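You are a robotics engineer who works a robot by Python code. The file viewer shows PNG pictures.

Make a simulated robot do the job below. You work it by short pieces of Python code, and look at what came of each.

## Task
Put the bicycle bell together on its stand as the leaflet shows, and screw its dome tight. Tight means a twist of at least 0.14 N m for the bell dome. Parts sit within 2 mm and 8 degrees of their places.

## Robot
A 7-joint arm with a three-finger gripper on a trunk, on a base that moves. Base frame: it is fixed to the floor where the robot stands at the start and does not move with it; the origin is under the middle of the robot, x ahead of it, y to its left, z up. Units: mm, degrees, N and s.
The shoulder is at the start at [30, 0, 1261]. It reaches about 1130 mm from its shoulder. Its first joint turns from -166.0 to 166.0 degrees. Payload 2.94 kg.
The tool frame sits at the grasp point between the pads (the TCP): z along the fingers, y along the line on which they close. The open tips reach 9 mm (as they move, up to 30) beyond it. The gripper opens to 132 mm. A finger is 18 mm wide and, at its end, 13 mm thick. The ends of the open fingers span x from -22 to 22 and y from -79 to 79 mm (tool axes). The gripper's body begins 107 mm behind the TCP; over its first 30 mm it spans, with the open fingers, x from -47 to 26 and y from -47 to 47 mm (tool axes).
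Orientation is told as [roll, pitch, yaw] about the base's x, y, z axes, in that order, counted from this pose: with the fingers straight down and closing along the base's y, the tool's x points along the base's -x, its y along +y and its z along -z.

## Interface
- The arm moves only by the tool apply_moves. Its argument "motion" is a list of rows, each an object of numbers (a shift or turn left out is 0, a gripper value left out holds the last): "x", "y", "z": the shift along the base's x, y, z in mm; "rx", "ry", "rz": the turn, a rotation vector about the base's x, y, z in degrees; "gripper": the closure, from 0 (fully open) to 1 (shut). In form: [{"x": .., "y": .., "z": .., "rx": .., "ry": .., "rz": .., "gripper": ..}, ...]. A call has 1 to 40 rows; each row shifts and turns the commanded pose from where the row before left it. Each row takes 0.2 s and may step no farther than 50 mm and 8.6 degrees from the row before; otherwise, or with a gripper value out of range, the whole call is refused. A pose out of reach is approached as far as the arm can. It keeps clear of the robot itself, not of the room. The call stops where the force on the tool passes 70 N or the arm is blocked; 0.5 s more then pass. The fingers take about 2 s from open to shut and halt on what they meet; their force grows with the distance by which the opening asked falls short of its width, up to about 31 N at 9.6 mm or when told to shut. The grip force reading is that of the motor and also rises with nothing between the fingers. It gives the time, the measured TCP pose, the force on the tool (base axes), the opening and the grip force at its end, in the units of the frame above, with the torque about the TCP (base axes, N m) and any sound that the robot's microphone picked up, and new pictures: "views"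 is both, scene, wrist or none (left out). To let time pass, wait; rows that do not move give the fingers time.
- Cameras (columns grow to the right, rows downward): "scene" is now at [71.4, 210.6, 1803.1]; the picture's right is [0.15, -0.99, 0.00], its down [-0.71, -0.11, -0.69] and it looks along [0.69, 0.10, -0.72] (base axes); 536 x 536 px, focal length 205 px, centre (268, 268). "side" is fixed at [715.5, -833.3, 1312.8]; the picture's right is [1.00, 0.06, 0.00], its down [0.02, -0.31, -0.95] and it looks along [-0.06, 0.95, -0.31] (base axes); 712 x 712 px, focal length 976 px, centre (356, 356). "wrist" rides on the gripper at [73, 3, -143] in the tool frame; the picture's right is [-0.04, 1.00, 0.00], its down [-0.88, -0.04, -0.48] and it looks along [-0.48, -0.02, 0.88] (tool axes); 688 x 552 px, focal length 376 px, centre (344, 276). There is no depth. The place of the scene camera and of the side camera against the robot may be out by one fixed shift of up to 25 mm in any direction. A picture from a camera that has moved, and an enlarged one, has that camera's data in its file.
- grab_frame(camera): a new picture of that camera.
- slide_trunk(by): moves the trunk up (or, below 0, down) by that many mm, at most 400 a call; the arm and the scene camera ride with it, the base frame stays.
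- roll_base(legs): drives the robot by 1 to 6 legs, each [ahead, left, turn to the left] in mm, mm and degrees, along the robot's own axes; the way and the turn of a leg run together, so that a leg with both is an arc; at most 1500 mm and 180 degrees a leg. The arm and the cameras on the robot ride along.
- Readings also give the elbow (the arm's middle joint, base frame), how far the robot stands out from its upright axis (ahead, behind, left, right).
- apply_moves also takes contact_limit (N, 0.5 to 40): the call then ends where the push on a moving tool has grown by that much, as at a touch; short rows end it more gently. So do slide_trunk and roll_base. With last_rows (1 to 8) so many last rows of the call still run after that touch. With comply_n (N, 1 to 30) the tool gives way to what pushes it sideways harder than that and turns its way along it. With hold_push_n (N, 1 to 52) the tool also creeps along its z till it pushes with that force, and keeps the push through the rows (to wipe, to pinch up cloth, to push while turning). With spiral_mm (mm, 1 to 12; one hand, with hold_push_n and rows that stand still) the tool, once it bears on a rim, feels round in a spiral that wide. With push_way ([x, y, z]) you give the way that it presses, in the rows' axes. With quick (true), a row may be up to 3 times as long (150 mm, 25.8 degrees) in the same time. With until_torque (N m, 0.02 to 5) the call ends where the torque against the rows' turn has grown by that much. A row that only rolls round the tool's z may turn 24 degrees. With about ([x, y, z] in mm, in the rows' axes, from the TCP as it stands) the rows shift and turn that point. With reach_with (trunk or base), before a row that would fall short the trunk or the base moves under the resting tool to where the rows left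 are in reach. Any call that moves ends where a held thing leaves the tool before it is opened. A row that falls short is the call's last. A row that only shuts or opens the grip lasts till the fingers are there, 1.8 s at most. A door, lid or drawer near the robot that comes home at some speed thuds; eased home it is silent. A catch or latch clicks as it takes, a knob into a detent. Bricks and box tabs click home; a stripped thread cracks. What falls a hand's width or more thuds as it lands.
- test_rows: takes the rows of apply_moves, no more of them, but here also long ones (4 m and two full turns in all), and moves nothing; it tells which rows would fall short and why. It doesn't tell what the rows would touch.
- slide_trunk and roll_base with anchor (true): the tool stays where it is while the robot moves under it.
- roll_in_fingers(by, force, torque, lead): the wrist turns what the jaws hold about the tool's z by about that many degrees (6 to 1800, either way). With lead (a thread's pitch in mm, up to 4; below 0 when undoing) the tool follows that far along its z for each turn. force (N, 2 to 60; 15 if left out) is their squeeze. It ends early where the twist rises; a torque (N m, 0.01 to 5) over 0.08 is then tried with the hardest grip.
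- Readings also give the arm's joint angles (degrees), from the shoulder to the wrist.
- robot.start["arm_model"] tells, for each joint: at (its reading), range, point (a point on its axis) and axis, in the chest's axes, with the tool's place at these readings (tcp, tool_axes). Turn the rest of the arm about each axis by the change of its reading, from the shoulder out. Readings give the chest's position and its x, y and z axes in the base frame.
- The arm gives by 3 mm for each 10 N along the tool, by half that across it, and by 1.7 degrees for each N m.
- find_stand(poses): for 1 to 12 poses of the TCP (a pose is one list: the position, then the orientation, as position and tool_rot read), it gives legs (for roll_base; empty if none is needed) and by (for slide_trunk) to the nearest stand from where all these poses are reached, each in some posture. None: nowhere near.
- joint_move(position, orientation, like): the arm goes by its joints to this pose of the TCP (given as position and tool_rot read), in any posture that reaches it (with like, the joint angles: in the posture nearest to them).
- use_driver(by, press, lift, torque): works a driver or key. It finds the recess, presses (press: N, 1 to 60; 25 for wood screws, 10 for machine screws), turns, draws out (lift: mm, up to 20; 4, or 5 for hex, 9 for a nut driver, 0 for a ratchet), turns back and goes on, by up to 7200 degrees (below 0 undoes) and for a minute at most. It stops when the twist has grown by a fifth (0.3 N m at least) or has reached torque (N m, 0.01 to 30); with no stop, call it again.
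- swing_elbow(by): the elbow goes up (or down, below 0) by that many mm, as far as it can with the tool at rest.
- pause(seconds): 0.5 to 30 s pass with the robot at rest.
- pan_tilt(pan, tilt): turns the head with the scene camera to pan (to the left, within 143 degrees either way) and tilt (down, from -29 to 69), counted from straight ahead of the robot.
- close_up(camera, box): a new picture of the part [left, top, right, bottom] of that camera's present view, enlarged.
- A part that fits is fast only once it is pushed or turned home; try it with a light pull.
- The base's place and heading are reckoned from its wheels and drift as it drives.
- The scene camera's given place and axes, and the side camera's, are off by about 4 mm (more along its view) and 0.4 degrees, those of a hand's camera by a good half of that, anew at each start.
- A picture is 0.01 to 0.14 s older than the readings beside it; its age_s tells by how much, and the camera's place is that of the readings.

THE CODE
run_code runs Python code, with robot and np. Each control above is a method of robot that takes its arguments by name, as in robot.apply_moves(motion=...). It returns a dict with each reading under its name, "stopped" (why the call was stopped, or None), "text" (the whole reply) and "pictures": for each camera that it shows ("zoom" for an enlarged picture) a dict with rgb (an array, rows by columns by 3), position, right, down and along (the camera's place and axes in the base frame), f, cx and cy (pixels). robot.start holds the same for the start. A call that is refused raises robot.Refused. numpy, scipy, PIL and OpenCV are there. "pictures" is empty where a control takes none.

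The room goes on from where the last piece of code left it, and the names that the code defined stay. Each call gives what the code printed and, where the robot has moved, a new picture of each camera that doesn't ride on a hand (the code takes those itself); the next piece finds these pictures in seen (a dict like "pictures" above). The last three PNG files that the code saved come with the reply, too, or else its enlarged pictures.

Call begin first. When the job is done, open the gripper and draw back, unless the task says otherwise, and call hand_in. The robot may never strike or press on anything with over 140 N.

Request:
begin()

```text
The code runs in /workdir/runs/start0.
t: 0.0
position: [272.7, 396.1, 1185.5]
tool_rot: [0.1, 0.0, 0.0]
wrist_force: [-0.6, 0.1, 0.3]
ft_torque: [0.0, 0.02, -0.02]
grip_width: 131.9
finger_force: 0.0
joint angles: [-58.6, -2.2, 22.7, 107.7, 0.0, 51.6, 58.5]
elbow: [86.3, 94.7, 1678.9]
trunk travel left (down, up): [-325.0, 215.0]
robot x, y, heading: [1.1, -1.5, -0.1]
stands out: [334.0, 270.0, 485.0, 270.0]
chest position: [1.2, 4.9, 1259.5]
chest axes: [[1.0, 0.0, -0.0021], [0.0, 1.0, -0.0034], [0.0021, 0.0034, 1.0]]
head pan, tilt: [8.4, 46.0]
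at 0 s; pictures: scene, side
```

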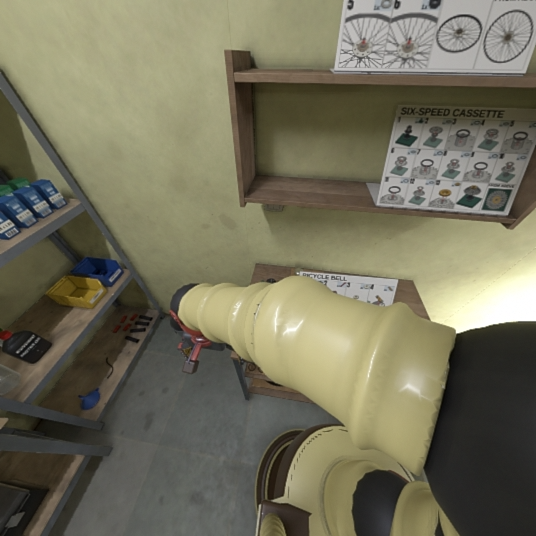

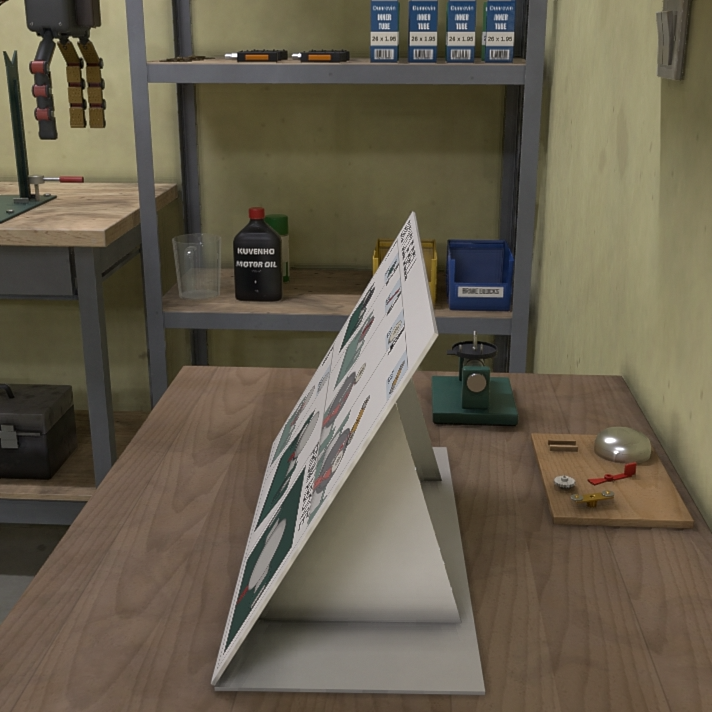

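```python
import json
print(robot.start.keys())
print(robot.start['arm_model'])
print(robot.start['text'])
from PIL import Image
def save(p,name):
    Image.fromarray(np.asarray(p['rgb']).astype(np.uint8)).save(name)
r=robot.grab_frame(camera='wrist'); print(r.keys(), r['pictures'].keys())
save(r['pictures']['wrist'],'w.png')
r=robot.close_up(camera='side',box=[420,310,712,550]); save(r['pictures']['zoom'],'z1.png')
r=robot.close_up(camera='scene',box=[230,230,440,420]); save(r['pictures']['zoom'],'z2.png')
```

```text
dict_keys(['stopped', 'text', 't', 'position', 'tool_rot', 'wrist_force', 'ft_torque', 'grip_width', 'finger_force', 'joint angles', 'elbow', 'trunk travel left (down, up)', 'robot x, y, heading', 'stands out', 'chest position', 'chest axes', 'head pan, tilt', 'pictures', 'arm_model'])
{'at': [-58.55, -2.19, 22.74, 107.66, 0.03, 51.64, 58.53], 'range': [[-164.0, 164.0], [-84.0, 118.0], [-26.0, 95.0], [2.0, 147.0], [-164.0, 164.0], [-115.0, 115.0], [-172.0, 172.0]], 'point': [[27.8, -3.7, -176.9], [27.4, -4.4, 1.1], [22.5, -12.4, 224.5], [83.3, 87.1, 419.8], [151.0, 197.8, 371.3], [266.4, 386.5, 198.5], [266.7, 386.9, 128.5]], 'axis': [[0.0021, 0.0034, -1.0], [-0.8531, 0.5217, 0.0], [-0.8531, 0.5217, 0.0], [-0.8531, 0.5217, 0.0], [0.4112, 0.6725, -0.6153], [-0.853, 0.5219, 0.0004], [0.0031, 0.0059, -1.0]], 'slides': [False, False, False, False, False, False, False], 'tcp': [267.3, 388.1, -69.5], 'tool_axes': [[-1.0, -0.0001, -0.0031], [-0.0001, 1.0, 0.0059], [0.0031, 0.0059, -1.0]]}
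t: 0.0
position: [272.7, 396.1, 1185.5]
tool_rot: [0.1, 0.0, 0.0]
wrist_force: [-0.6, 0.1, 0.3]
ft_torque: [0.0, 0.02, -0.02]
grip_width: 131.9
finger_force: 0.0
joint angles: [-58.6, -2.2, 22.7, 107.7, 0.0, 51.6, 58.5]
elbow: [86.3, 94.7, 1678.9]
trunk travel left (down, up): [-325.0, 215.0]
robot x, y, heading: [1.1, -1.5, -0.1]
stands out: [334.0, 270.0, 485.0, 270.0]
chest position: [1.2, 4.9, 1259.5]
chest axes: [[1.0, 0.0, -0.0021], [0.0, 1.0, -0.0034], [0.0021, 0.0034, 1.0]]
head pan, tilt: [8.4, 46.0]
dict_keys(['stopped', 'text', 'taken', 'pictures']) dict_keys(['wrist'])
at 0 s; pictures: w.png, z1.png, z2.png
```

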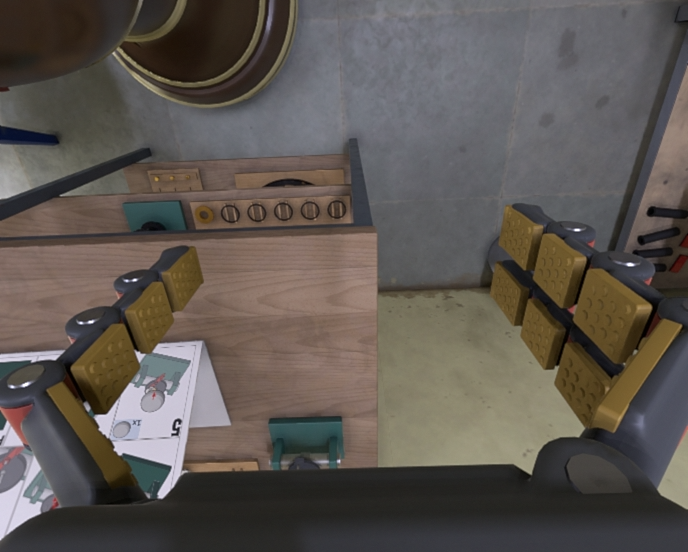

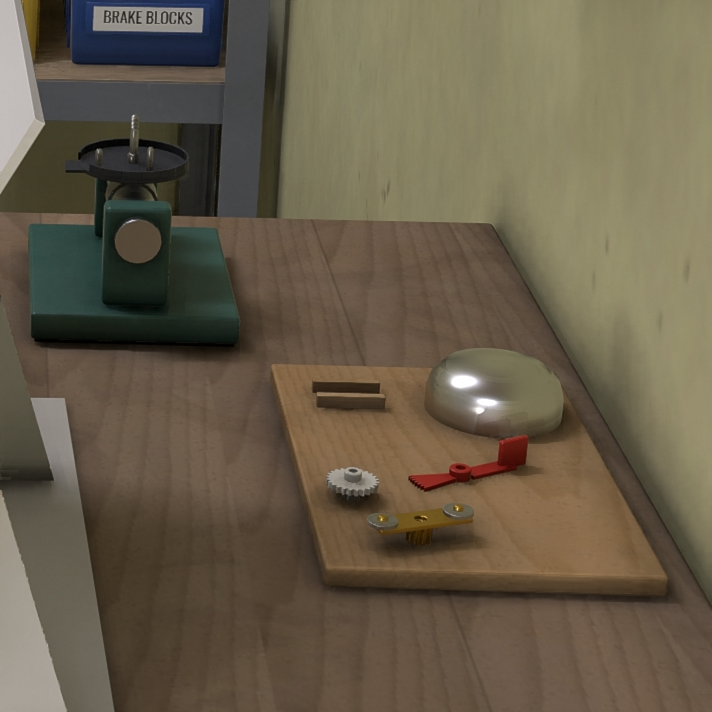

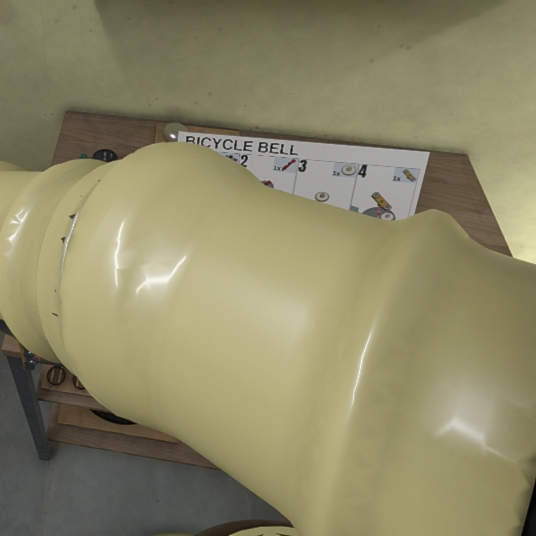

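```python
def ray(p,u,v):
    d=np.array(p['along'])+np.array(p['right'])*(u-p['cx'])/p['f']+np.array(p['down'])*(v-p['cy'])/p['f']
    return np.array(p['position'],float), d/np.linalg.norm(d)
def tri(*obs):
    A=np.zeros((3,3));b=np.zeros(3);rs=[]
    for p,u,v in obs:
        o,d=ray(p,u,v);M=np.eye(3)-np.outer(d,d);A+=M;b+=M@o;rs.append((o,M))
    x=np.linalg.solve(A,b)
    return x.round(1),[round(float(np.linalg.norm(M@(x-o))),1) for o,M in rs]
def onz(p,u,v,z):
    o,d=ray(p,u,v);return (o+d*(z-o[2])/d[2]).round(1)
def proj(p,X):
    d=np.array(X,float)-np.array(p['position']);z=d@np.array(p['along'])
    return np.array([p['cx']+p['f']*(d@np.array(p['right']))/z,p['cy']+p['f']*(d@np.array(p['down']))/z]).round(1)
W0=robot.grab_frame(camera='wrist')['pictures']['wrist']
S0=robot.start['pictures']['side'];C0=robot.start['pictures']['scene']
for p in (W0,S0,C0): print({k:v for k,v in p.items() if k!='rgb'})
c,e=tri((W0,377,228),(S0,184,366));print('corner',c,e)
zt=c[2]
print('far corner',tri((S0,623,376),(C0,255,263)), onz(S0,623,376,zt))
for n,u,v in [('stand fl',433,424),('stand fr',517,426),('tray',552,526),('tray',694,528),('tray',531,436),('leaf foot',216,692),('leaf foot',484,694),('lf',448,450)]:
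    print(n,onz(S0,u,v,zt))
print('stand',tri((W0,269,418),(S0,432,377)))
print('leaf top', tri((S0,414,212),(C0,300,271)),tri((S0,437,334),(C0,398,279)))
```

```text
{'position': array([ 199. ,  399.1, 1329.8]), 'right': array([ 0.0432,  0.9991, -0.0024]), 'down': array([ 0.8793, -0.0369,  0.4749]), 'along': array([ 0.4744, -0.0225, -0.8801]), 'f': 376.2, 'cx': 344.0, 'cy': 276.0, 'age_s': 0.051}
{'position': array([ 715.5, -833.3, 1312.8]), 'right': array([0.9981, 0.0615, 0.    ]), 'down': array([ 0.0193, -0.3131, -0.9495]), 'along': array([-0.0584,  0.9477, -0.3137]), 'f': 975.7, 'cx': 356.0, 'cy': 356.0, 'age_s': 0.028}
{'position': array([  71.4,  210.6, 1803.1]), 'right': array([ 0.1453, -0.9894,  0.0031]), 'down': array([-0.7132, -0.1069, -0.6928]), 'along': array([ 0.6858,  0.0984, -0.7211]), 'f': 205.0, 'cx': 268.0, 'cy': 268.0, 'age_s': 0.04}
corner [388.  436.8 868.3] [9.4, 9.4]
far corner (array([995.9, 428.4, 870.9]), [4.3, 4.3]) [1002.5  445.   868.3]
stand fl [740.9 255.8 868.3]
stand fr [840.9 255.6 868.3]
tray [850.4   6.7 868.3]
tray [984.2  11.  868.3]
tray [854.2 225.9 868.3]
leaf foot [ 580.2 -256.7  868.3]
leaf foot [ 770.3 -247.2  868.3]
lf [756.7 179.6 868.3]
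stand (array([720.2, 256.7, 906.8]), [26.8, 26.8])
leaf top (array([ 711.2,  158.4, 1138. ]), [3.3, 3.3]) (array([ 727.5, -261.5, 1136.6]), [3.1, 3.1])
at 0 s; pictures: none, as the robot has not moved
```

```python
def onx(p,u,v,x):
    o,d=ray(p,u,v);return (o+d*(x-o[0])/d[0]).round(1)
for u,v in [(253,177),(243,204),(274,208),(510,225),(250,52),(225,52)]:
    print(u,v,onx(C0,u,v,1005),onx(C0,u,v,850))
print(onx(S0,680,50,1000))
from scipy.spatial.transform import Rotation as Rot
R0=np.diag([-1.,1,-1])
def Rof(rpy): return Rot.from_euler('xyz',rpy,degrees=True).as_matrix()@R0
def rpyof(R): return Rot.from_matrix(R@R0.T).as_euler('xyz',degrees=True)
st={'pos':np.array(robot.start['position'],float),'R':Rof(robot.start['tool_rot'])}
def mkrows(dp,rv,step=40,astep=7,n=None,grip=None):
    dp=np.array(dp,float);rv=np.array(rv,float)
    if n is None: n=max(1,int(np.ceil(max(np.linalg.norm(dp)/step,np.linalg.norm(rv)/astep))))
    rows=[]
    for i in range(n):
        r=dict(x=dp[0]/n,y=dp[1]/n,z=dp[2]/n,rx=rv[0]/n,ry=rv[1]/n,rz=rv[2]/n)
        r={k:float(v) for k,v in r.items()}
        if grip is not None: r['gripper']=float(grip)
        rows.append(r)
    return rows
print(robot.test_rows(motion=mkrows([100,-430,60],[0,-20,0]))['text'])
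```

```text
253 177 [1005.   416.  1413.6] [ 850.   381.9 1478.2]
243 204 [1005.   475.2 1273.6] [ 850.   431.3 1361.5]
274 208 [1005.   315.2 1264.8] [ 850.   297.9 1354.2]
510 225 [1005.  -760.3 1272.6] [ 850.  -599.1 1360.7]
250 52 [1005.   405.8 1808.7] [ 850.   373.4 1807.8]
225 52 [1005.   488.4 1808.6] [ 850.   442.3 1807.7]
[1000.   303.  1295.8]
every row is in reach
at 0 s; pictures: scene, side
```

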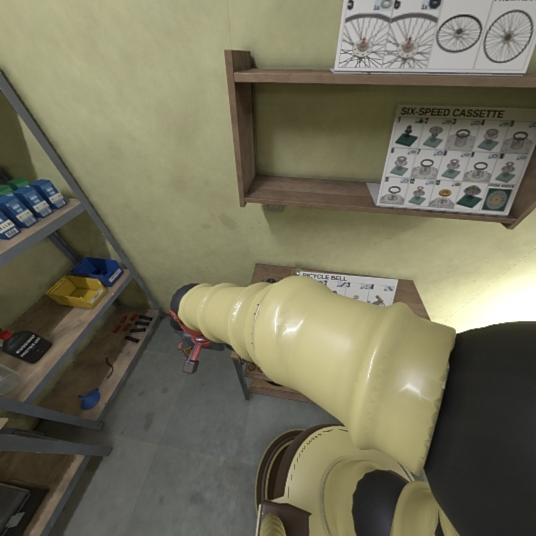

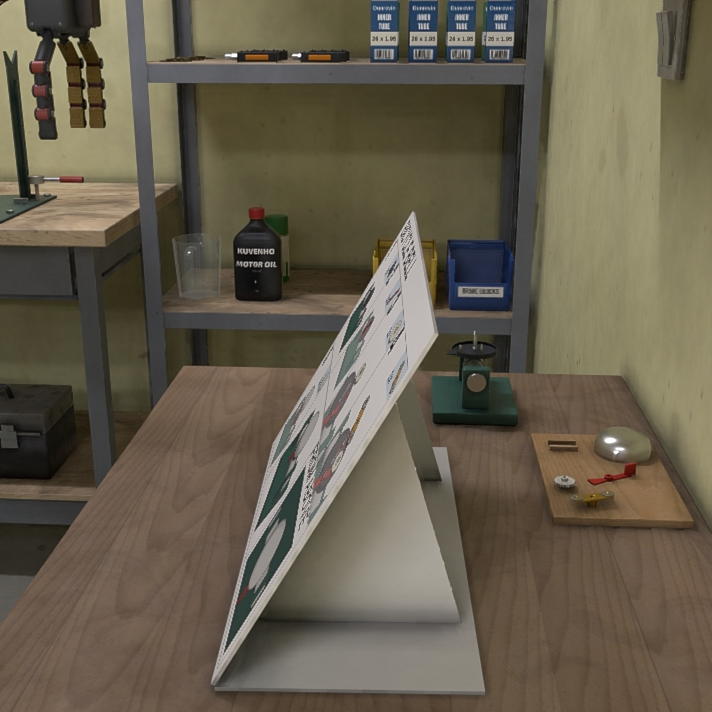

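```python
last={}
def show(r):
    print('t',r['t'],'pos',r['position'],'rot',r['tool_rot'],'F',r['wrist_force'],'T',r['ft_torque'],'w',r['grip_width'],'ff',r['finger_force'],'stop',r['stopped'])
    print('   q',r['joint angles'],'elb',r['elbow'])
    known=('t:','position','tool_rot','wrist_force','ft_torque','grip_width','finger_force','joint angles','elbow','trunk travel','robot x','stands out','chest','head pan')
    for l in r['text'].split('\n'):
        if l.strip() and not l.startswith(known): print('   >>',l)
def upd(r):
    last.clear();last.update(r)
    st['pos']=np.array(r['position'],float);st['R']=Rof(r['tool_rot'])
    return r
def am(rows,quiet=False,**kw):
    r=robot.apply_moves(motion=rows,**kw);upd(r)
    if not quiet or r['stopped']: show(r)
    return r
def rowsto(pos=None,rpy=None,R=None,**kw):
    dp=np.zeros(3) if pos is None else np.array(pos,float)-st['pos']
    if rpy is not None: R=Rof(rpy)
    rv=np.zeros(3) if R is None else Rot.from_matrix(R@st['R'].T).as_rotvec(degrees=True)
    return mkrows(dp,rv,**kw)
rows=rowsto([450,-50,1170],[0,-30,0])
print(robot.test_rows(motion=rows)['text'])
```

```text
every row is in reach
at 0 s; pictures: scene, side
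```

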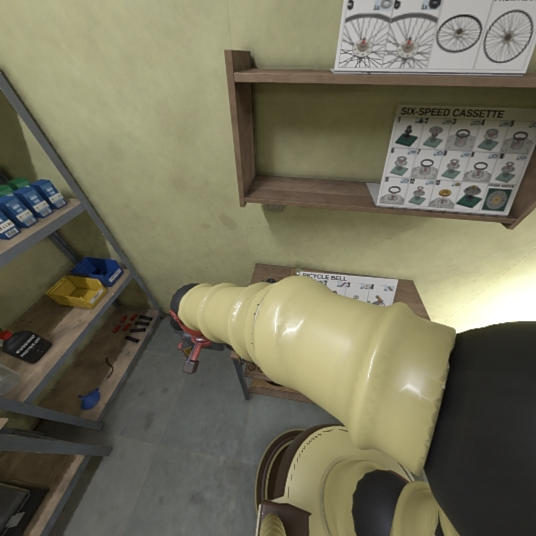

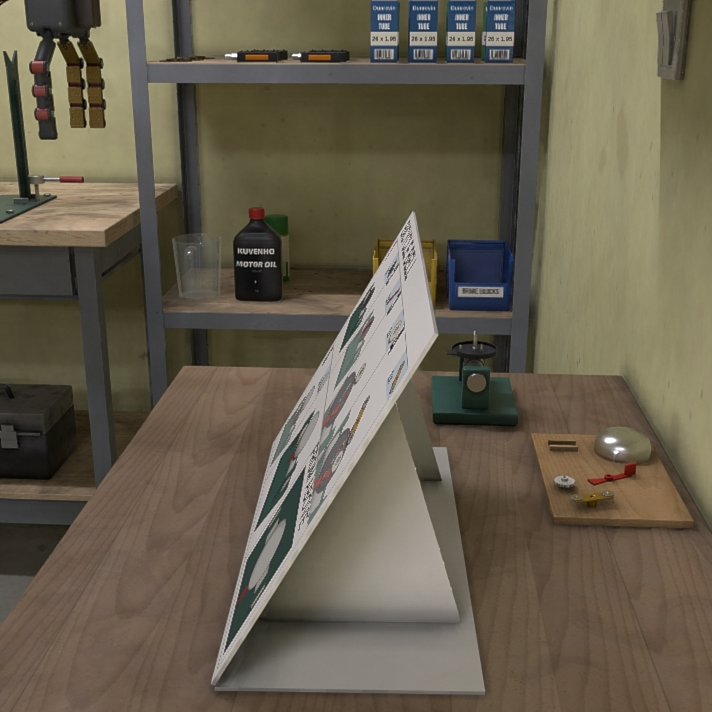

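```python
am(rowsto([450,250,1190],[0,-10,0]))
am(rowsto([460,-50,1170],[0,-35,0]))
def wr(name=None,flip=False):
    p=robot.grab_frame(camera='wrist')['pictures']['wrist']
    if name:
        a=np.asarray(p['rgb']).astype(np.uint8)
        Image.fromarray(a[::-1,::-1] if flip else a).save(name)
    return p
def zoom(cam,box,name=None,flip=False):
    p=robot.close_up(camera=cam,box=[float(b) for b in box])['pictures']['zoom']
    if name:
        a=np.asarray(p['rgb']).astype(np.uint8)
        Image.fromarray(a[::-1,::-1] if flip else a).save(name)
    return p
W1=wr('w.png',True)
```

```text
t 1.7 pos [449.8, 249.9, 1191.2] rot [0.4, -9.7, 0.1] F [-0.2, -0.2, -0.4] T [-0.01, 0.0, -0.02] w 131.9 ff 0.1 stop None
   q [-33.6, -4.6, 24.0, 109.2, -7.5, 43.3, 38.6] elb [110.9, 51.0, 1679.2]
   >> joints allow a turn about the tool's z of: [130.0, -210.0]
t 3.9 pos [458.3, -49.3, 1170.5] rot [-0.6, -35.3, 0.3] F [0.4, 0.9, 0.6] T [-0.01, 0.04, -0.01] w 131.9 ff 0.3 stop None
   q [10.2, -33.7, 44.8, 124.6, 31.5, 10.9, -39.7] elb [-8.8, 10.3, 1656.8]
   >> joints allow a turn about the tool's z of: [280.0, -150.0]
at 4 s; pictures: scene, side, w.png
```

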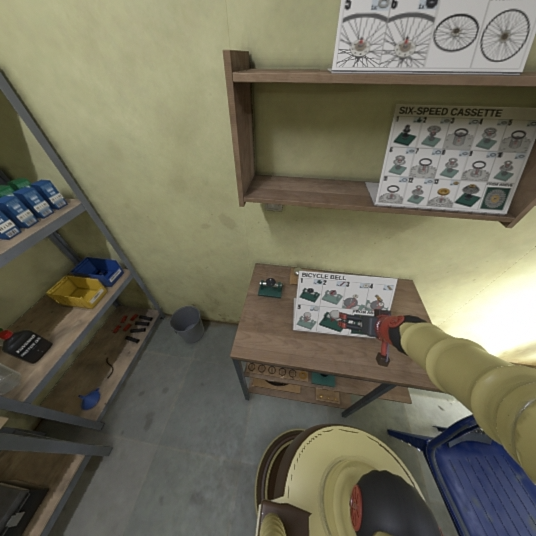

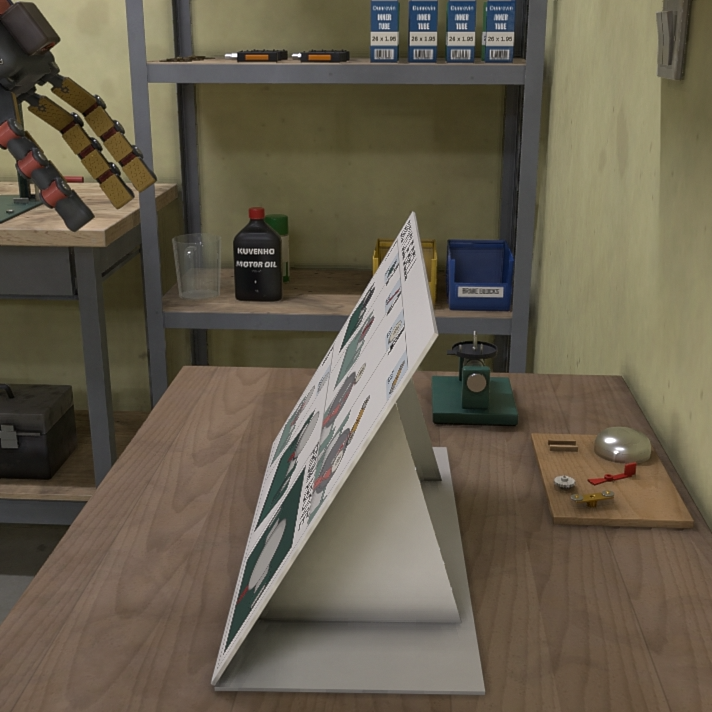

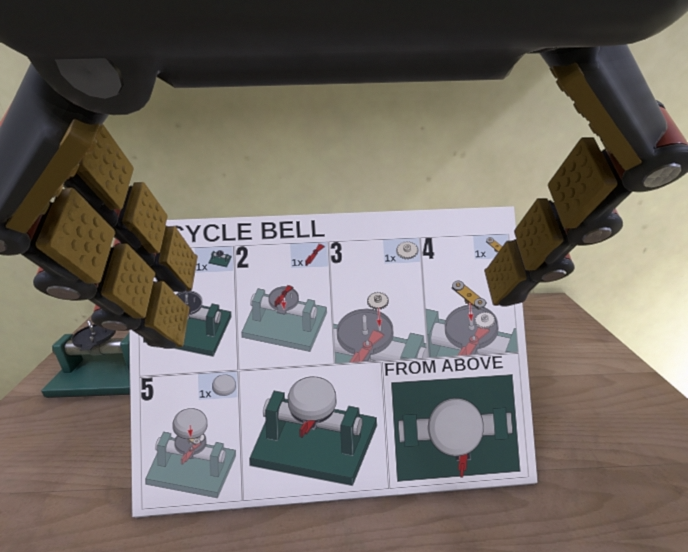

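```python
am(rowsto([490,-50,1230],[0,-40,0]))
W1=wr('w.png',True)
def fbox(b): return [688-b[2],552-b[3],688-b[0],552-b[1]]
```

```text
t 5.6 pos [492.0, -52.5, 1230.7] rot [0.1, -39.9, -0.4] F [0.5, -0.4, 0.5] T [-0.01, 0.02, 0.01] w 131.9 ff 0.1 stop None
   q [10.5, -33.1, 39.4, 122.5, 29.8, 13.4, -36.8] elb [-22.1, 7.4, 1663.3]
   >> joints allow a turn about the tool's z of: [250.0, -150.0]
at 6 s; pictures: scene, side, w.png
```

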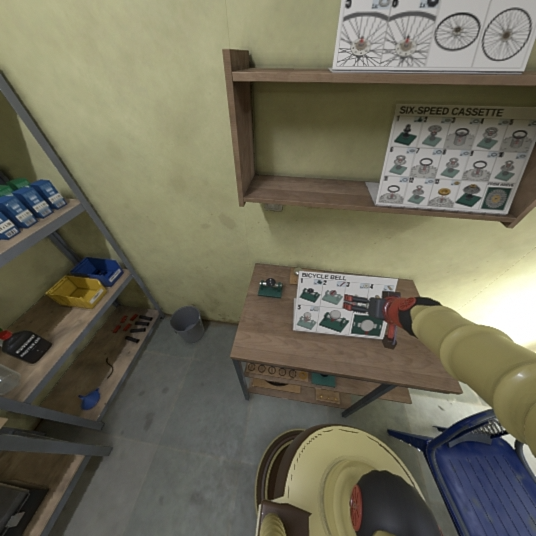

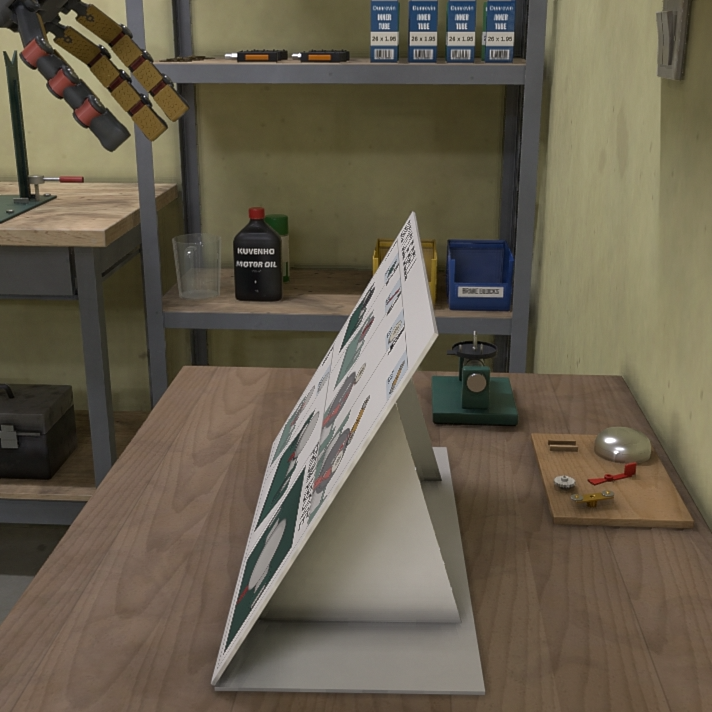

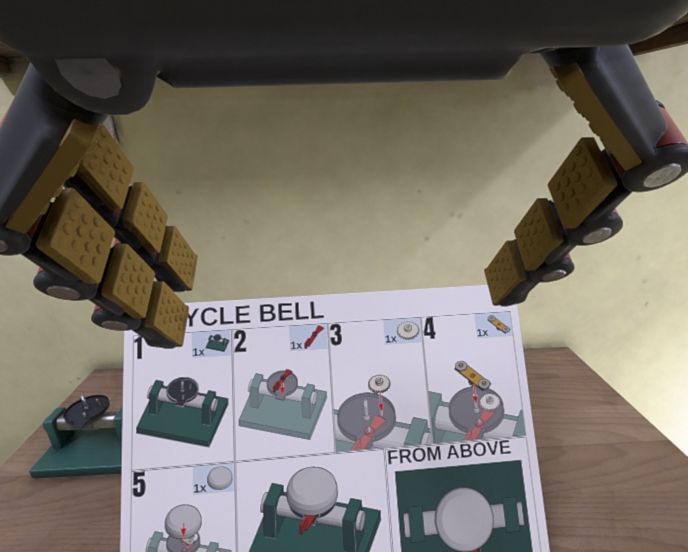

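```python
zoom('wrist',fbox([228,320,338,460]),'z1.png',True)
zoom('wrist',fbox([325,315,435,455]),'z2.png',True)
zoom('wrist',fbox([420,308,530,448]),'z3.png',True)
```

```text
at 6 s; pictures: z1.png, z2.png, z3.png
```

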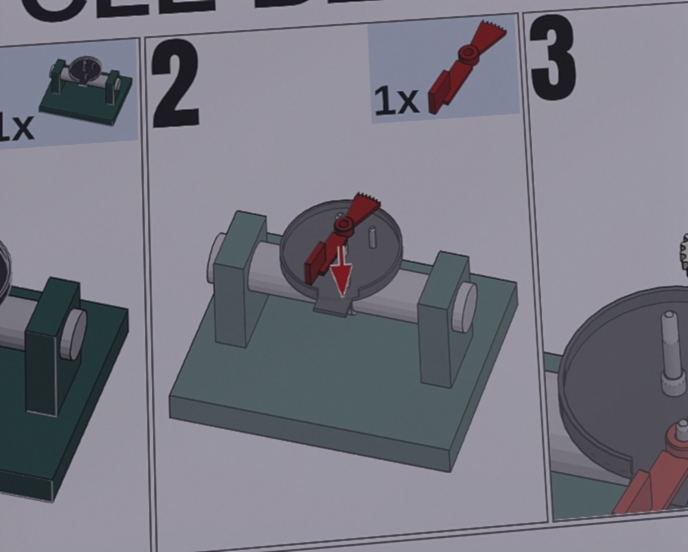

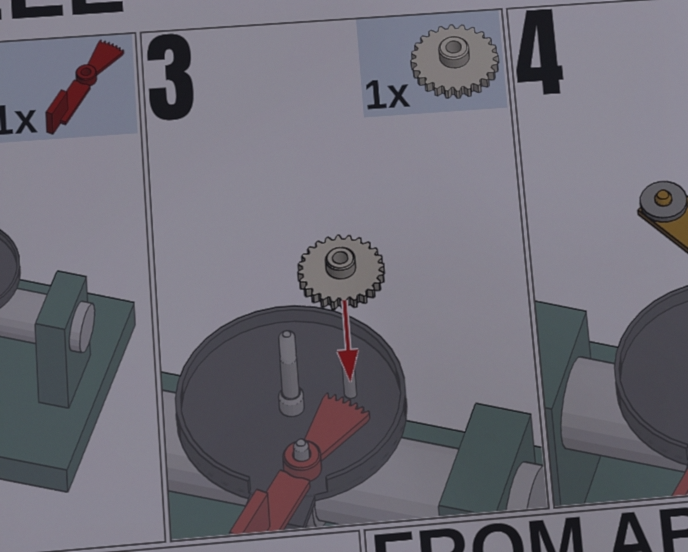

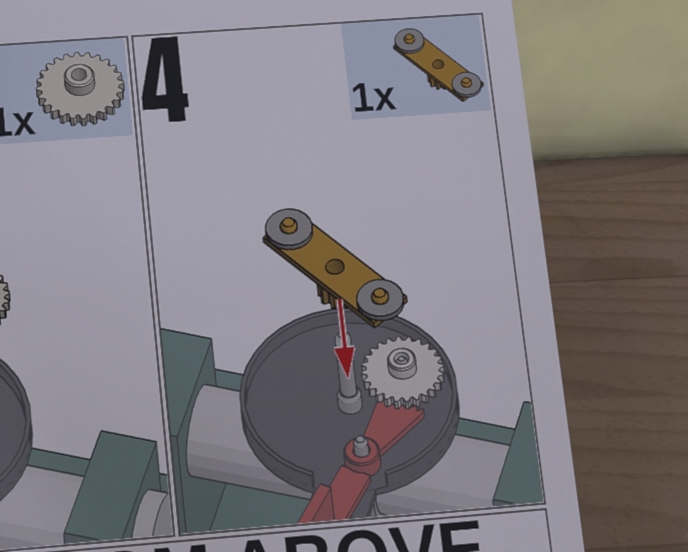

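```python
zoom('wrist',fbox([128,355,238,455]),'z0.png',True)
am(rowsto([480,-50,1150],[0,-33,0]))
W1=wr('w.png',True)
a=zoom('wrist',fbox([110,330,250,510]),'z1.png',True)
a=zoom('wrist',fbox([230,310,560,510]),'z2.png',True)
Image.open('z0.png').save('z0.png')
```

```text
t 6.7 pos [478.2, -51.2, 1148.2] rot [-0.2, -33.0, 0.1] F [-0.9, -0.4, -0.2] T [0.01, -0.04, -0.02] w 131.9 ff 0.0 stop None
   q [9.6, -28.4, 45.5, 121.5, 30.8, 10.1, -38.5] elb [28.2, -2.4, 1656.1]
   >> joints allow a turn about the tool's z of: [290.0, -150.0]
at 7 s; pictures: scene, side, z1.png, z2.png, z0.png
```

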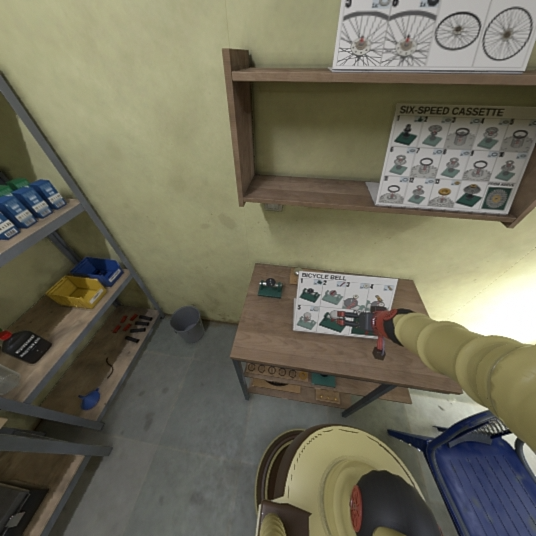

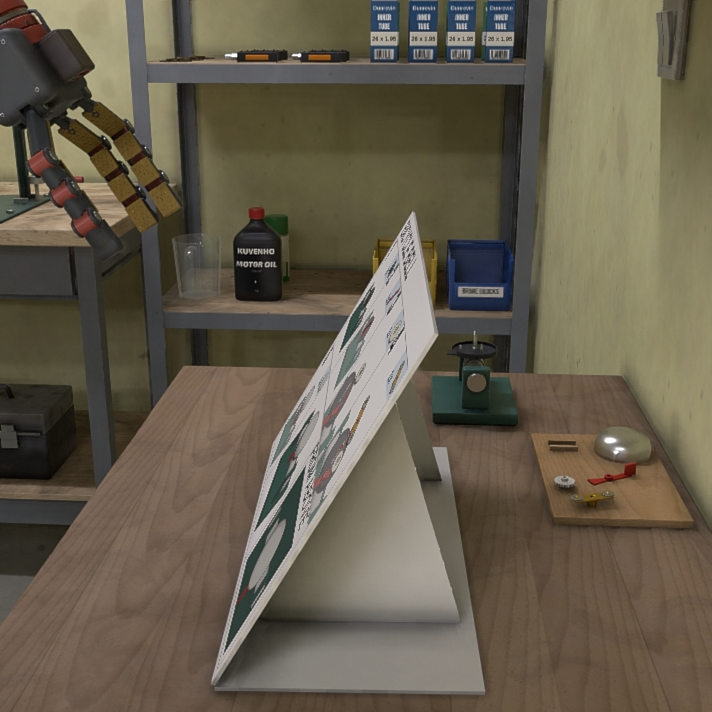

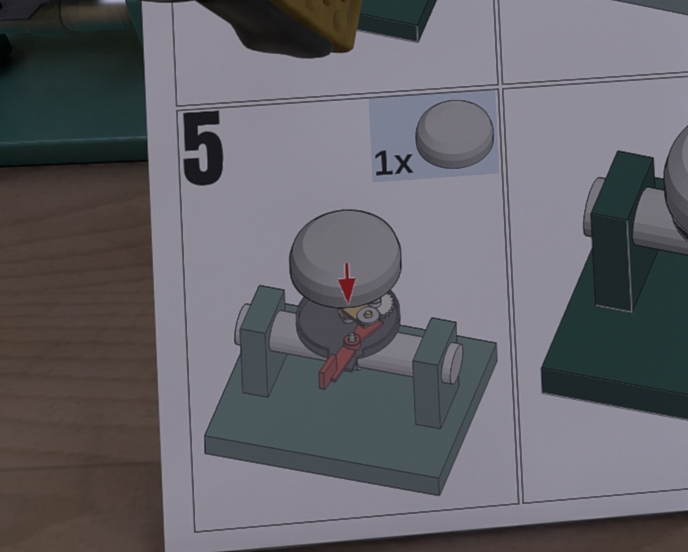

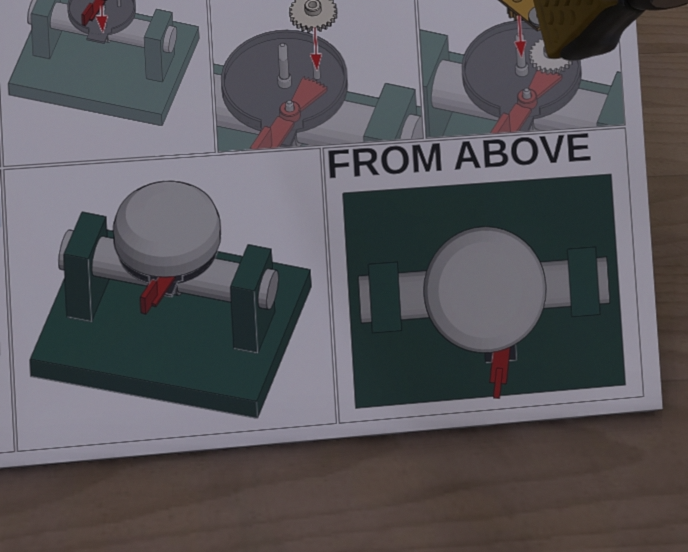

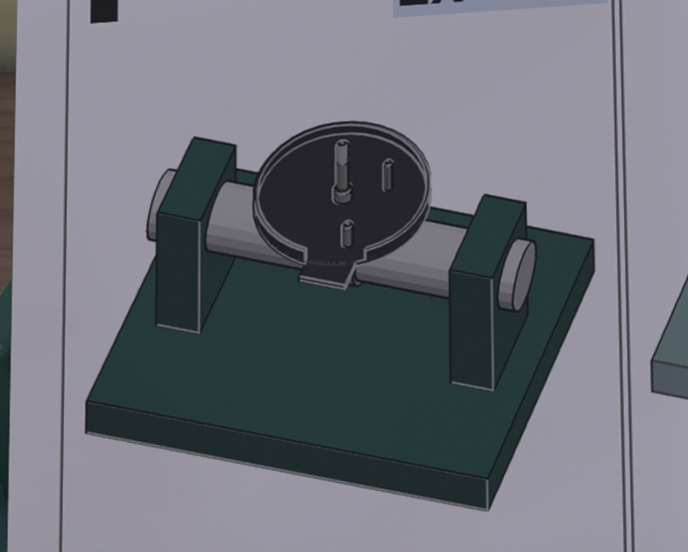

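```python
LA=zoom('wrist',fbox([385,320,535,445]),'z1.png',True)
LB=zoom('wrist',fbox([140,385,210,455]),'z2.png',True)
LC=zoom('wrist',fbox([250,325,370,425]),'z3.png',True)
```

```text
at 7 s; pictures: z1.png, z2.png, z3.png
```

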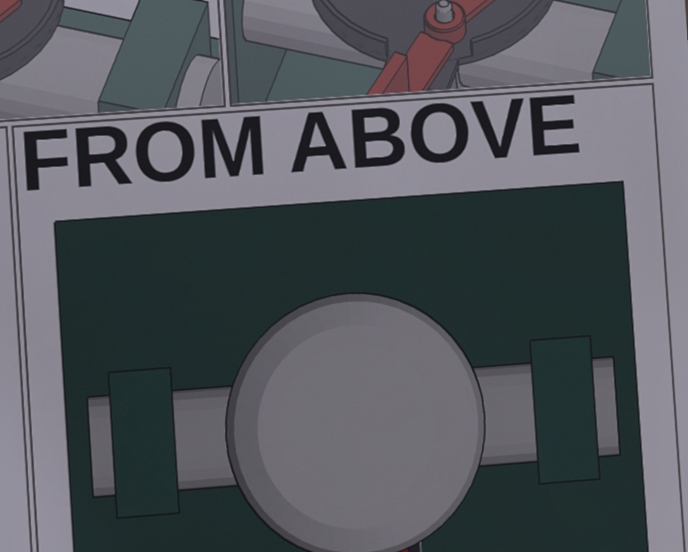

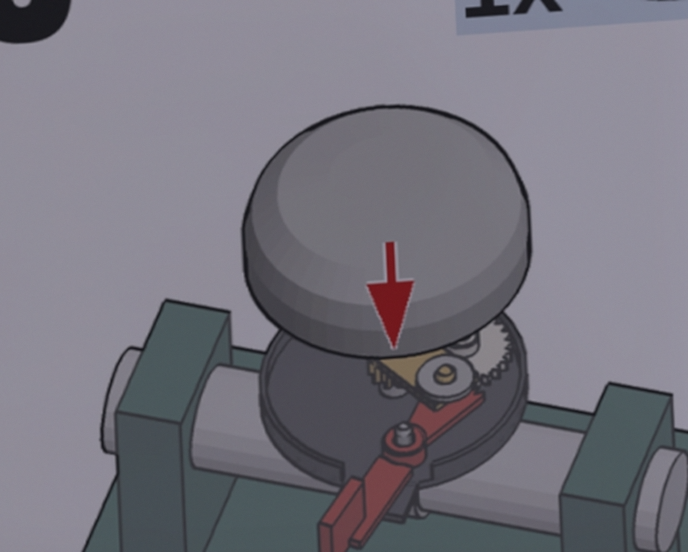

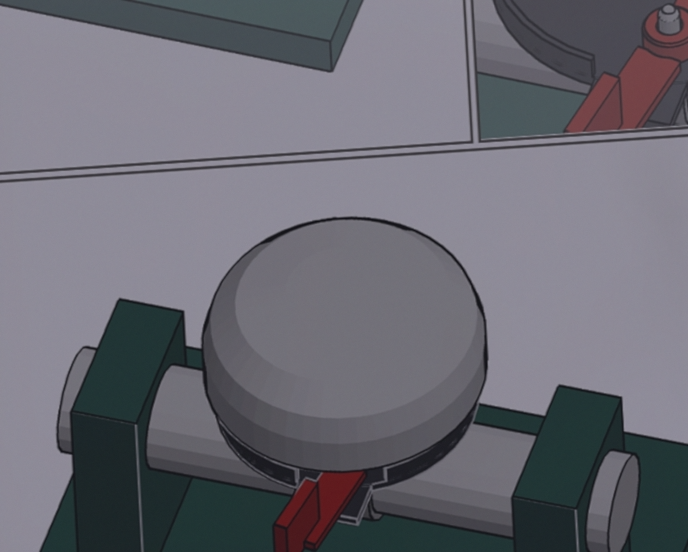

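```python
LA=zoom('wrist',fbox([385,350,545,485]),'z1.png',True)
LB=zoom('wrist',fbox([430,415,510,480]),'z2.png',True)
print(robot.find_stand(poses=[[790,310,945,0,0,0],[900,80,880,0,0,0],[950,190,890,0,0,0],[790,310,1200,0,0,0],[900,80,1050,0,0,90],[900,80,1050,0,0,-90]])['text'])
```

```text
legs: [[525.0, 750.0, 0.0]]
by: 0.0
at 7 s; pictures: scene, side, z1.png, z2.png
```

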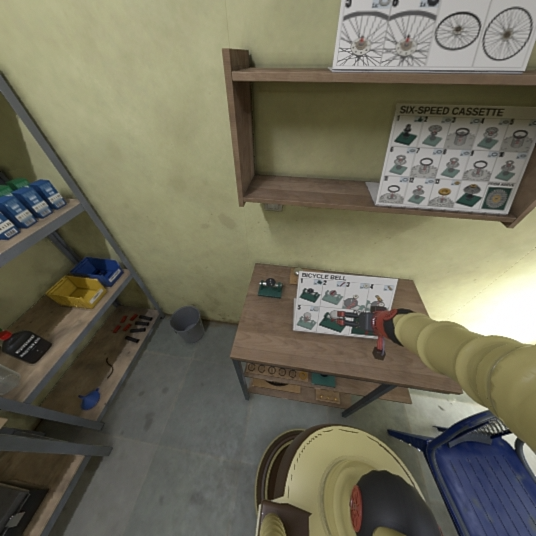

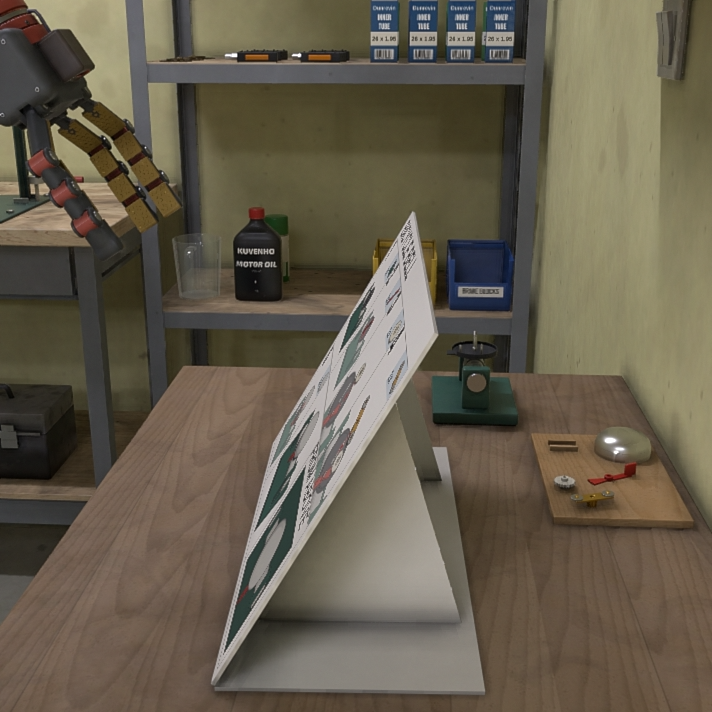

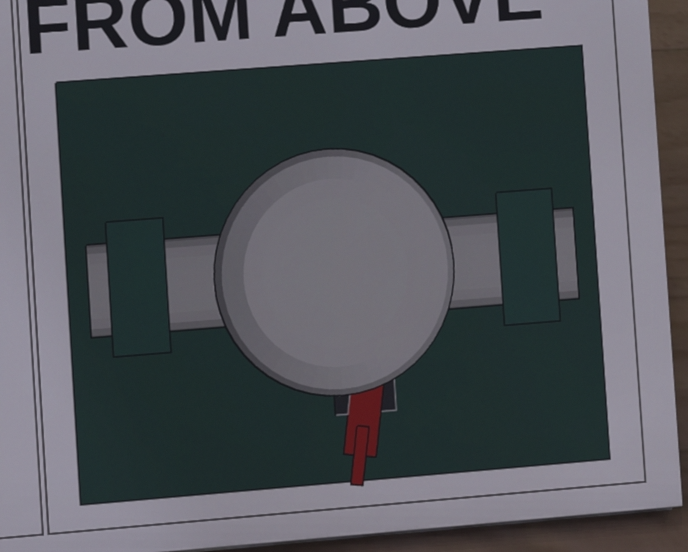

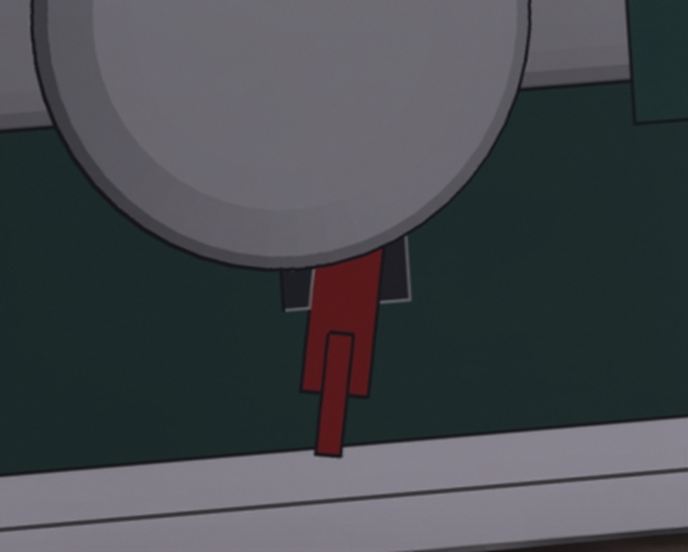

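```python
C1=seen['scene']
for n,u,v in [('bucket',189,338),('bucket',178,335),('bucket',203,335),('rack far leg',165,316),('rack mid',102,428),('rack2',110,450),('table leg',247,399),('table leg2',344,415),('wall',215,322)]:
    print(n,onz(C1,u,v,0))
print('table', onz(C1,231,358,868),onz(C1,255,263,868),onz(C1,461,392,868))
r=robot.pan_tilt(pan=60,tilt=55);upd(r);C2=r['pictures']['scene'];save(C2,'c2.png')
r=robot.pan_tilt(pan=120,tilt=50);upd(r);C3=r['pictures']['scene'];save(C3,'c3.png')
print(r['text'])
```

```text
bucket [ 797.6 1043.9    0. ]
bucket [ 810.4 1156.6    0. ]
bucket [844.1 927.4   0. ]
rack far leg [ 980.  1373.4    0. ]
rack mid [  87.8 1375.2    0. ]
rack2 [  -8.6 1243.     0. ]
table leg [404.3 414.1   0. ]
table leg2 [ 408.9 -299.6    0. ]
wall [988.7 860.3   0. ]
table [387.  417.5 868. ] [991.  425.1 868. ] [ 392.  -526.5  868. ]
t: 10.0
position: [478.0, -50.9, 1148.5]
tool_rot: [-0.2, -33.0, 0.0]
wrist_force: [-0.5, -0.5, -0.4]
ft_torque: [0.02, 0.01, -0.02]
grip_width: 131.9
finger_force: 0.1
joint angles: [9.6, -28.3, 45.4, 121.4, 30.8, 10.2, -38.4]
elbow: [28.2, -2.4, 1656.1]
trunk travel left (down, up): [-325.0, 215.0]
robot x, y, heading: [1.1, -1.5, -0.1]
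stands out: [502.0, 270.0, 319.0, 270.0]
chest position: [2.3, 0.8, 1257.2]
chest axes: [[1.0, 0.0, -0.0019], [0.0, 1.0, -0.0008], [0.0019, 0.0008, 1.0]]
head pan, tilt: [120.0, 49.9]
at 10 s; pictures: scene, side, c2.png, c3.png
```

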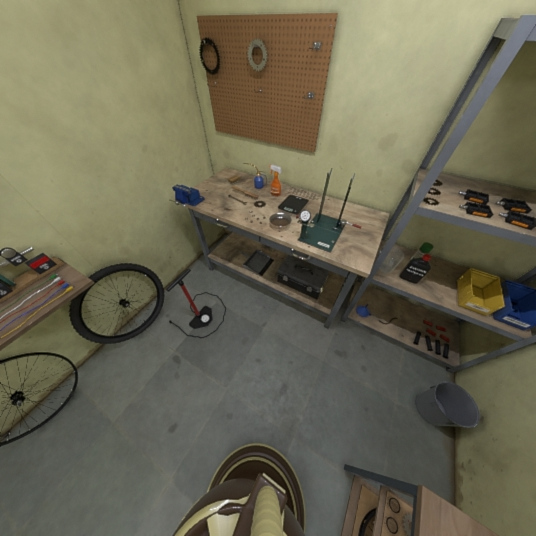

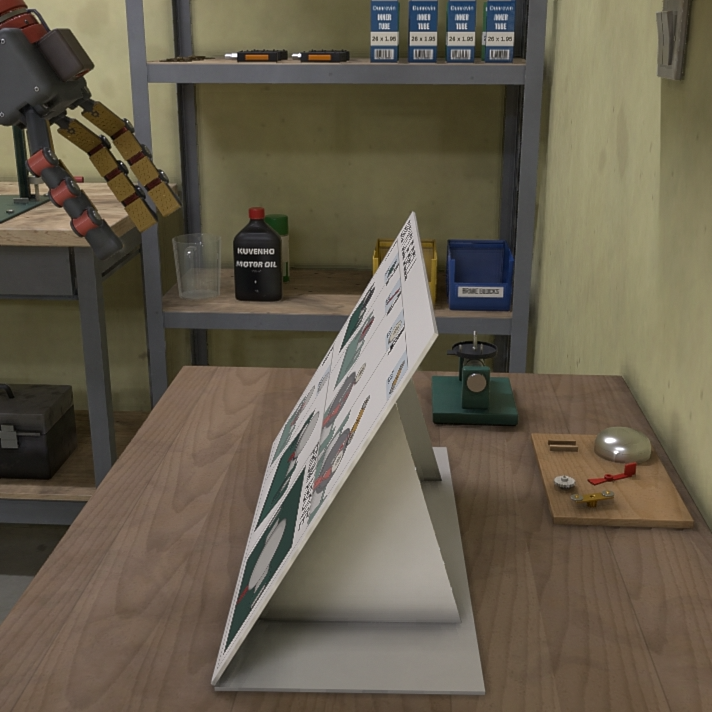

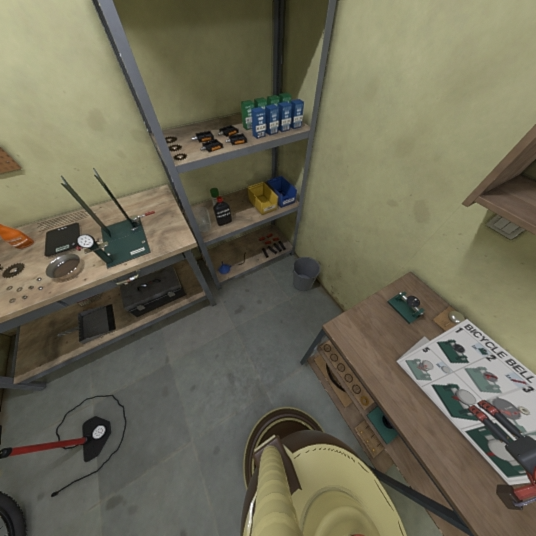

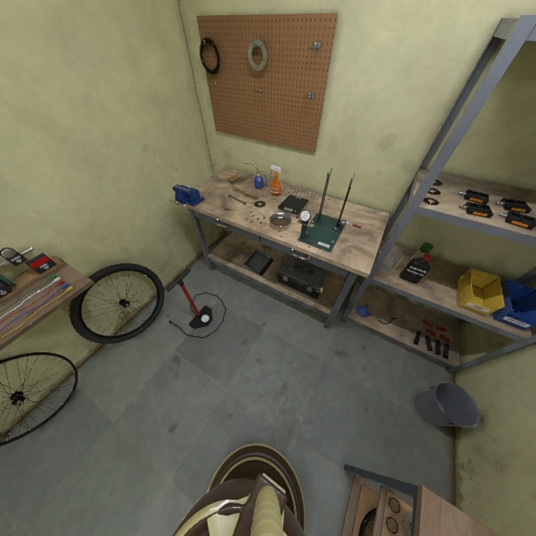

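```python
r=robot.pan_tilt(pan=0,tilt=60);upd(r)
am(rowsto([420,0,1220],[0,0,0]))
r=robot.roll_base(legs=[[0,770,0],[0,0,-90]]);upd(r);print(r['text'])
C4=r['pictures']['scene']
```

```text
t 13.8 pos [420.9, 2.6, 1220.5] rot [0.2, -0.3, -0.1] F [0.3, 0.0, 0.0] T [0.0, -0.03, 0.01] w 131.9 ff 0.2 stop None
   q [0.2, -10.8, 17.2, 118.9, 0.4, 54.2, -0.3] elb [56.2, 0.0, 1695.0]
   >> joints allow a turn about the tool's z of: [170.0, -170.0]
t: 22.2
position: [-10.4, 364.1, 1220.3]
tool_rot: [0.4, -0.3, -91.4]
wrist_force: [1.2, -0.3, 0.9]
ft_torque: [0.04, 0.0, 0.02]
grip_width: 131.9
finger_force: 0.1
joint angles: [0.3, -10.7, 17.3, 118.8, 0.6, 54.3, -0.5]
elbow: [-2.5, 729.3, 1696.7]
trunk travel left (down, up): [-322.0, 218.0]
robot x, y, heading: [-1.3, 789.6, -91.1]
stands out: [470.0, 276.0, 272.0, 270.0]
chest position: [-2.2, 782.0, 1258.0]
chest axes: [[-0.0214, -0.9998, -0.0027], [0.9998, -0.0214, -0.0008], [0.0007, -0.0027, 1.0]]
head pan, tilt: [0.0, 60.1]
at 22 s; pictures: scene, side
```

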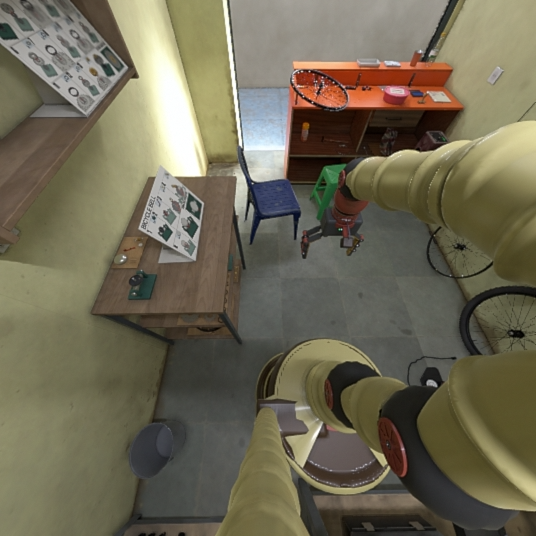

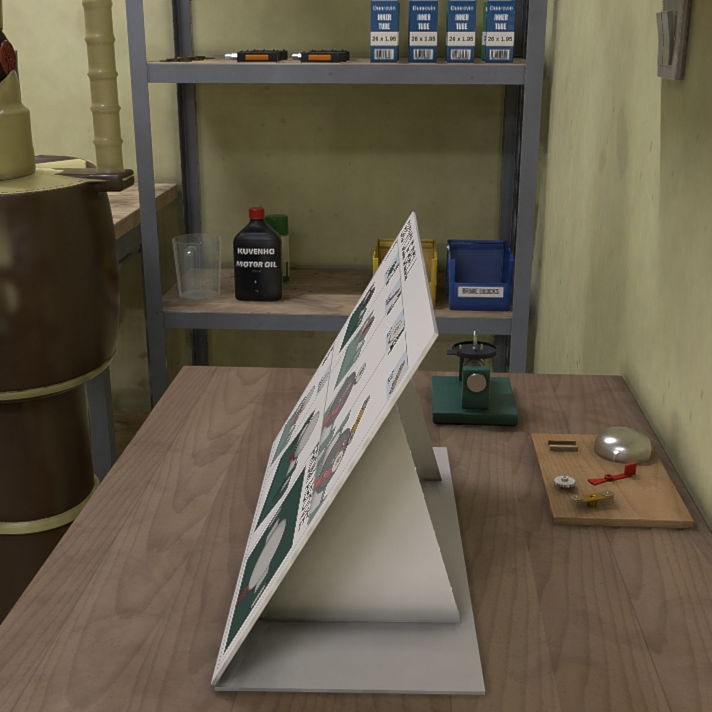

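```python
C4=seen['scene']
print('table',onz(C4,92,313,868),onz(C4,224,314,868),'leg',onz(C4,241,343,0))
for z in (200,250,300):
    print('bucket rim',z,[onz(C4,u,v,z) for u,v in [(173,438),(160,423),(128,455),(140,478),(170,450)]])
print('bucket foot',onz(C4,186,432,0),onz(C4,175,419,0))
print(tri((C4,150,451),(C1,186,319)))
print('rack',onz(C4,135,518,100))
print('shelf corner',tri((C4,10,245),(C1,243,205)))
```

```text
table [980.8 424.  868. ] [380.7 441.8 868. ] leg [403.1 418.7   0. ]
bucket rim 200 [array([764.5, 989.5, 200. ]), array([860. , 914.7, 200. ]), array([1010.5, 1061.4,  200. ]), array([ 912.6, 1161. ,  200. ]), array([ 770.6, 1044.5,  200. ])]
bucket rim 250 [array([746.2, 981.1, 250. ]), array([838.7, 908.8, 250. ]), array([ 984.5, 1050.8,  250. ]), array([ 889.7, 1147.2,  250. ]), array([ 752.2, 1034.4,  250. ])]
bucket rim 300 [array([728. , 972.8, 300. ]), array([817.5, 902.8, 300. ]), array([ 958.4, 1040.2,  300. ]), array([ 866.7, 1133.5,  300. ]), array([ 733.8, 1024.4,  300. ])]
bucket foot [755.1 992.4   0. ] [845.1 918.1  -0. ]
(array([ 881.1, 1046.2,  203.1]), [4.2, 4.2])
rack [ 939.8 1350.4  100. ]
shelf corner (array([ 809.6,  416.7, 1375.6]), [2.4, 2.4])
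at 22 s; pictures: none, as the robot has not moved
```

```python
r=robot.roll_base(legs=[[5,500,0]]);upd(r);print(r['text'])
r=robot.slide_trunk(by=-250,anchor=True);upd(r);print(r['text'])
```

```text
t: 25.6
position: [494.2, 346.6, 1220.3]
tool_rot: [0.4, -0.3, -91.5]
wrist_force: [-0.4, 0.2, -0.2]
ft_torque: [-0.02, 0.02, 0.0]
grip_width: 131.9
finger_force: 0.1
joint angles: [0.5, -10.7, 17.3, 118.8, 0.5, 54.3, -0.6]
elbow: [503.4, 712.9, 1693.7]
trunk travel left (down, up): [-322.0, 218.0]
robot x, y, heading: [505.4, 764.7, -91.5]
stands out: [471.0, 277.0, 270.0, 270.0]
chest position: [504.6, 763.6, 1257.3]
chest axes: [[-0.0226, -0.9997, -0.0027], [0.9997, -0.0226, 0.0001], [-0.0001, -0.0027, 1.0]]
head pan, tilt: [-0.1, 60.1]
t: 30.0
position: [494.9, 346.8, 1222.2]
tool_rot: [0.4, -0.3, -91.4]
wrist_force: [-0.3, 0.4, -0.3]
ft_torque: [0.01, -0.02, 0.02]
grip_width: 131.9
finger_force: 0.0
joint angles: [0.4, -11.9, 6.3, 96.5, 0.4, 88.8, -0.3]
elbow: [504.8, 763.4, 1451.8]
trunk travel left (down, up): [-72.0, 468.0]
robot x, y, heading: [505.1, 764.6, -91.5]
stands out: [468.0, 277.0, 272.0, 270.0]
chest position: [505.0, 765.9, 1009.1]
chest axes: [[-0.0227, -0.9997, -0.0023], [0.9997, -0.0227, -0.0009], [0.0009, -0.0023, 1.0]]
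head pan, tilt: [0.0, 60.1]
at 30 s; pictures: scene, side
```

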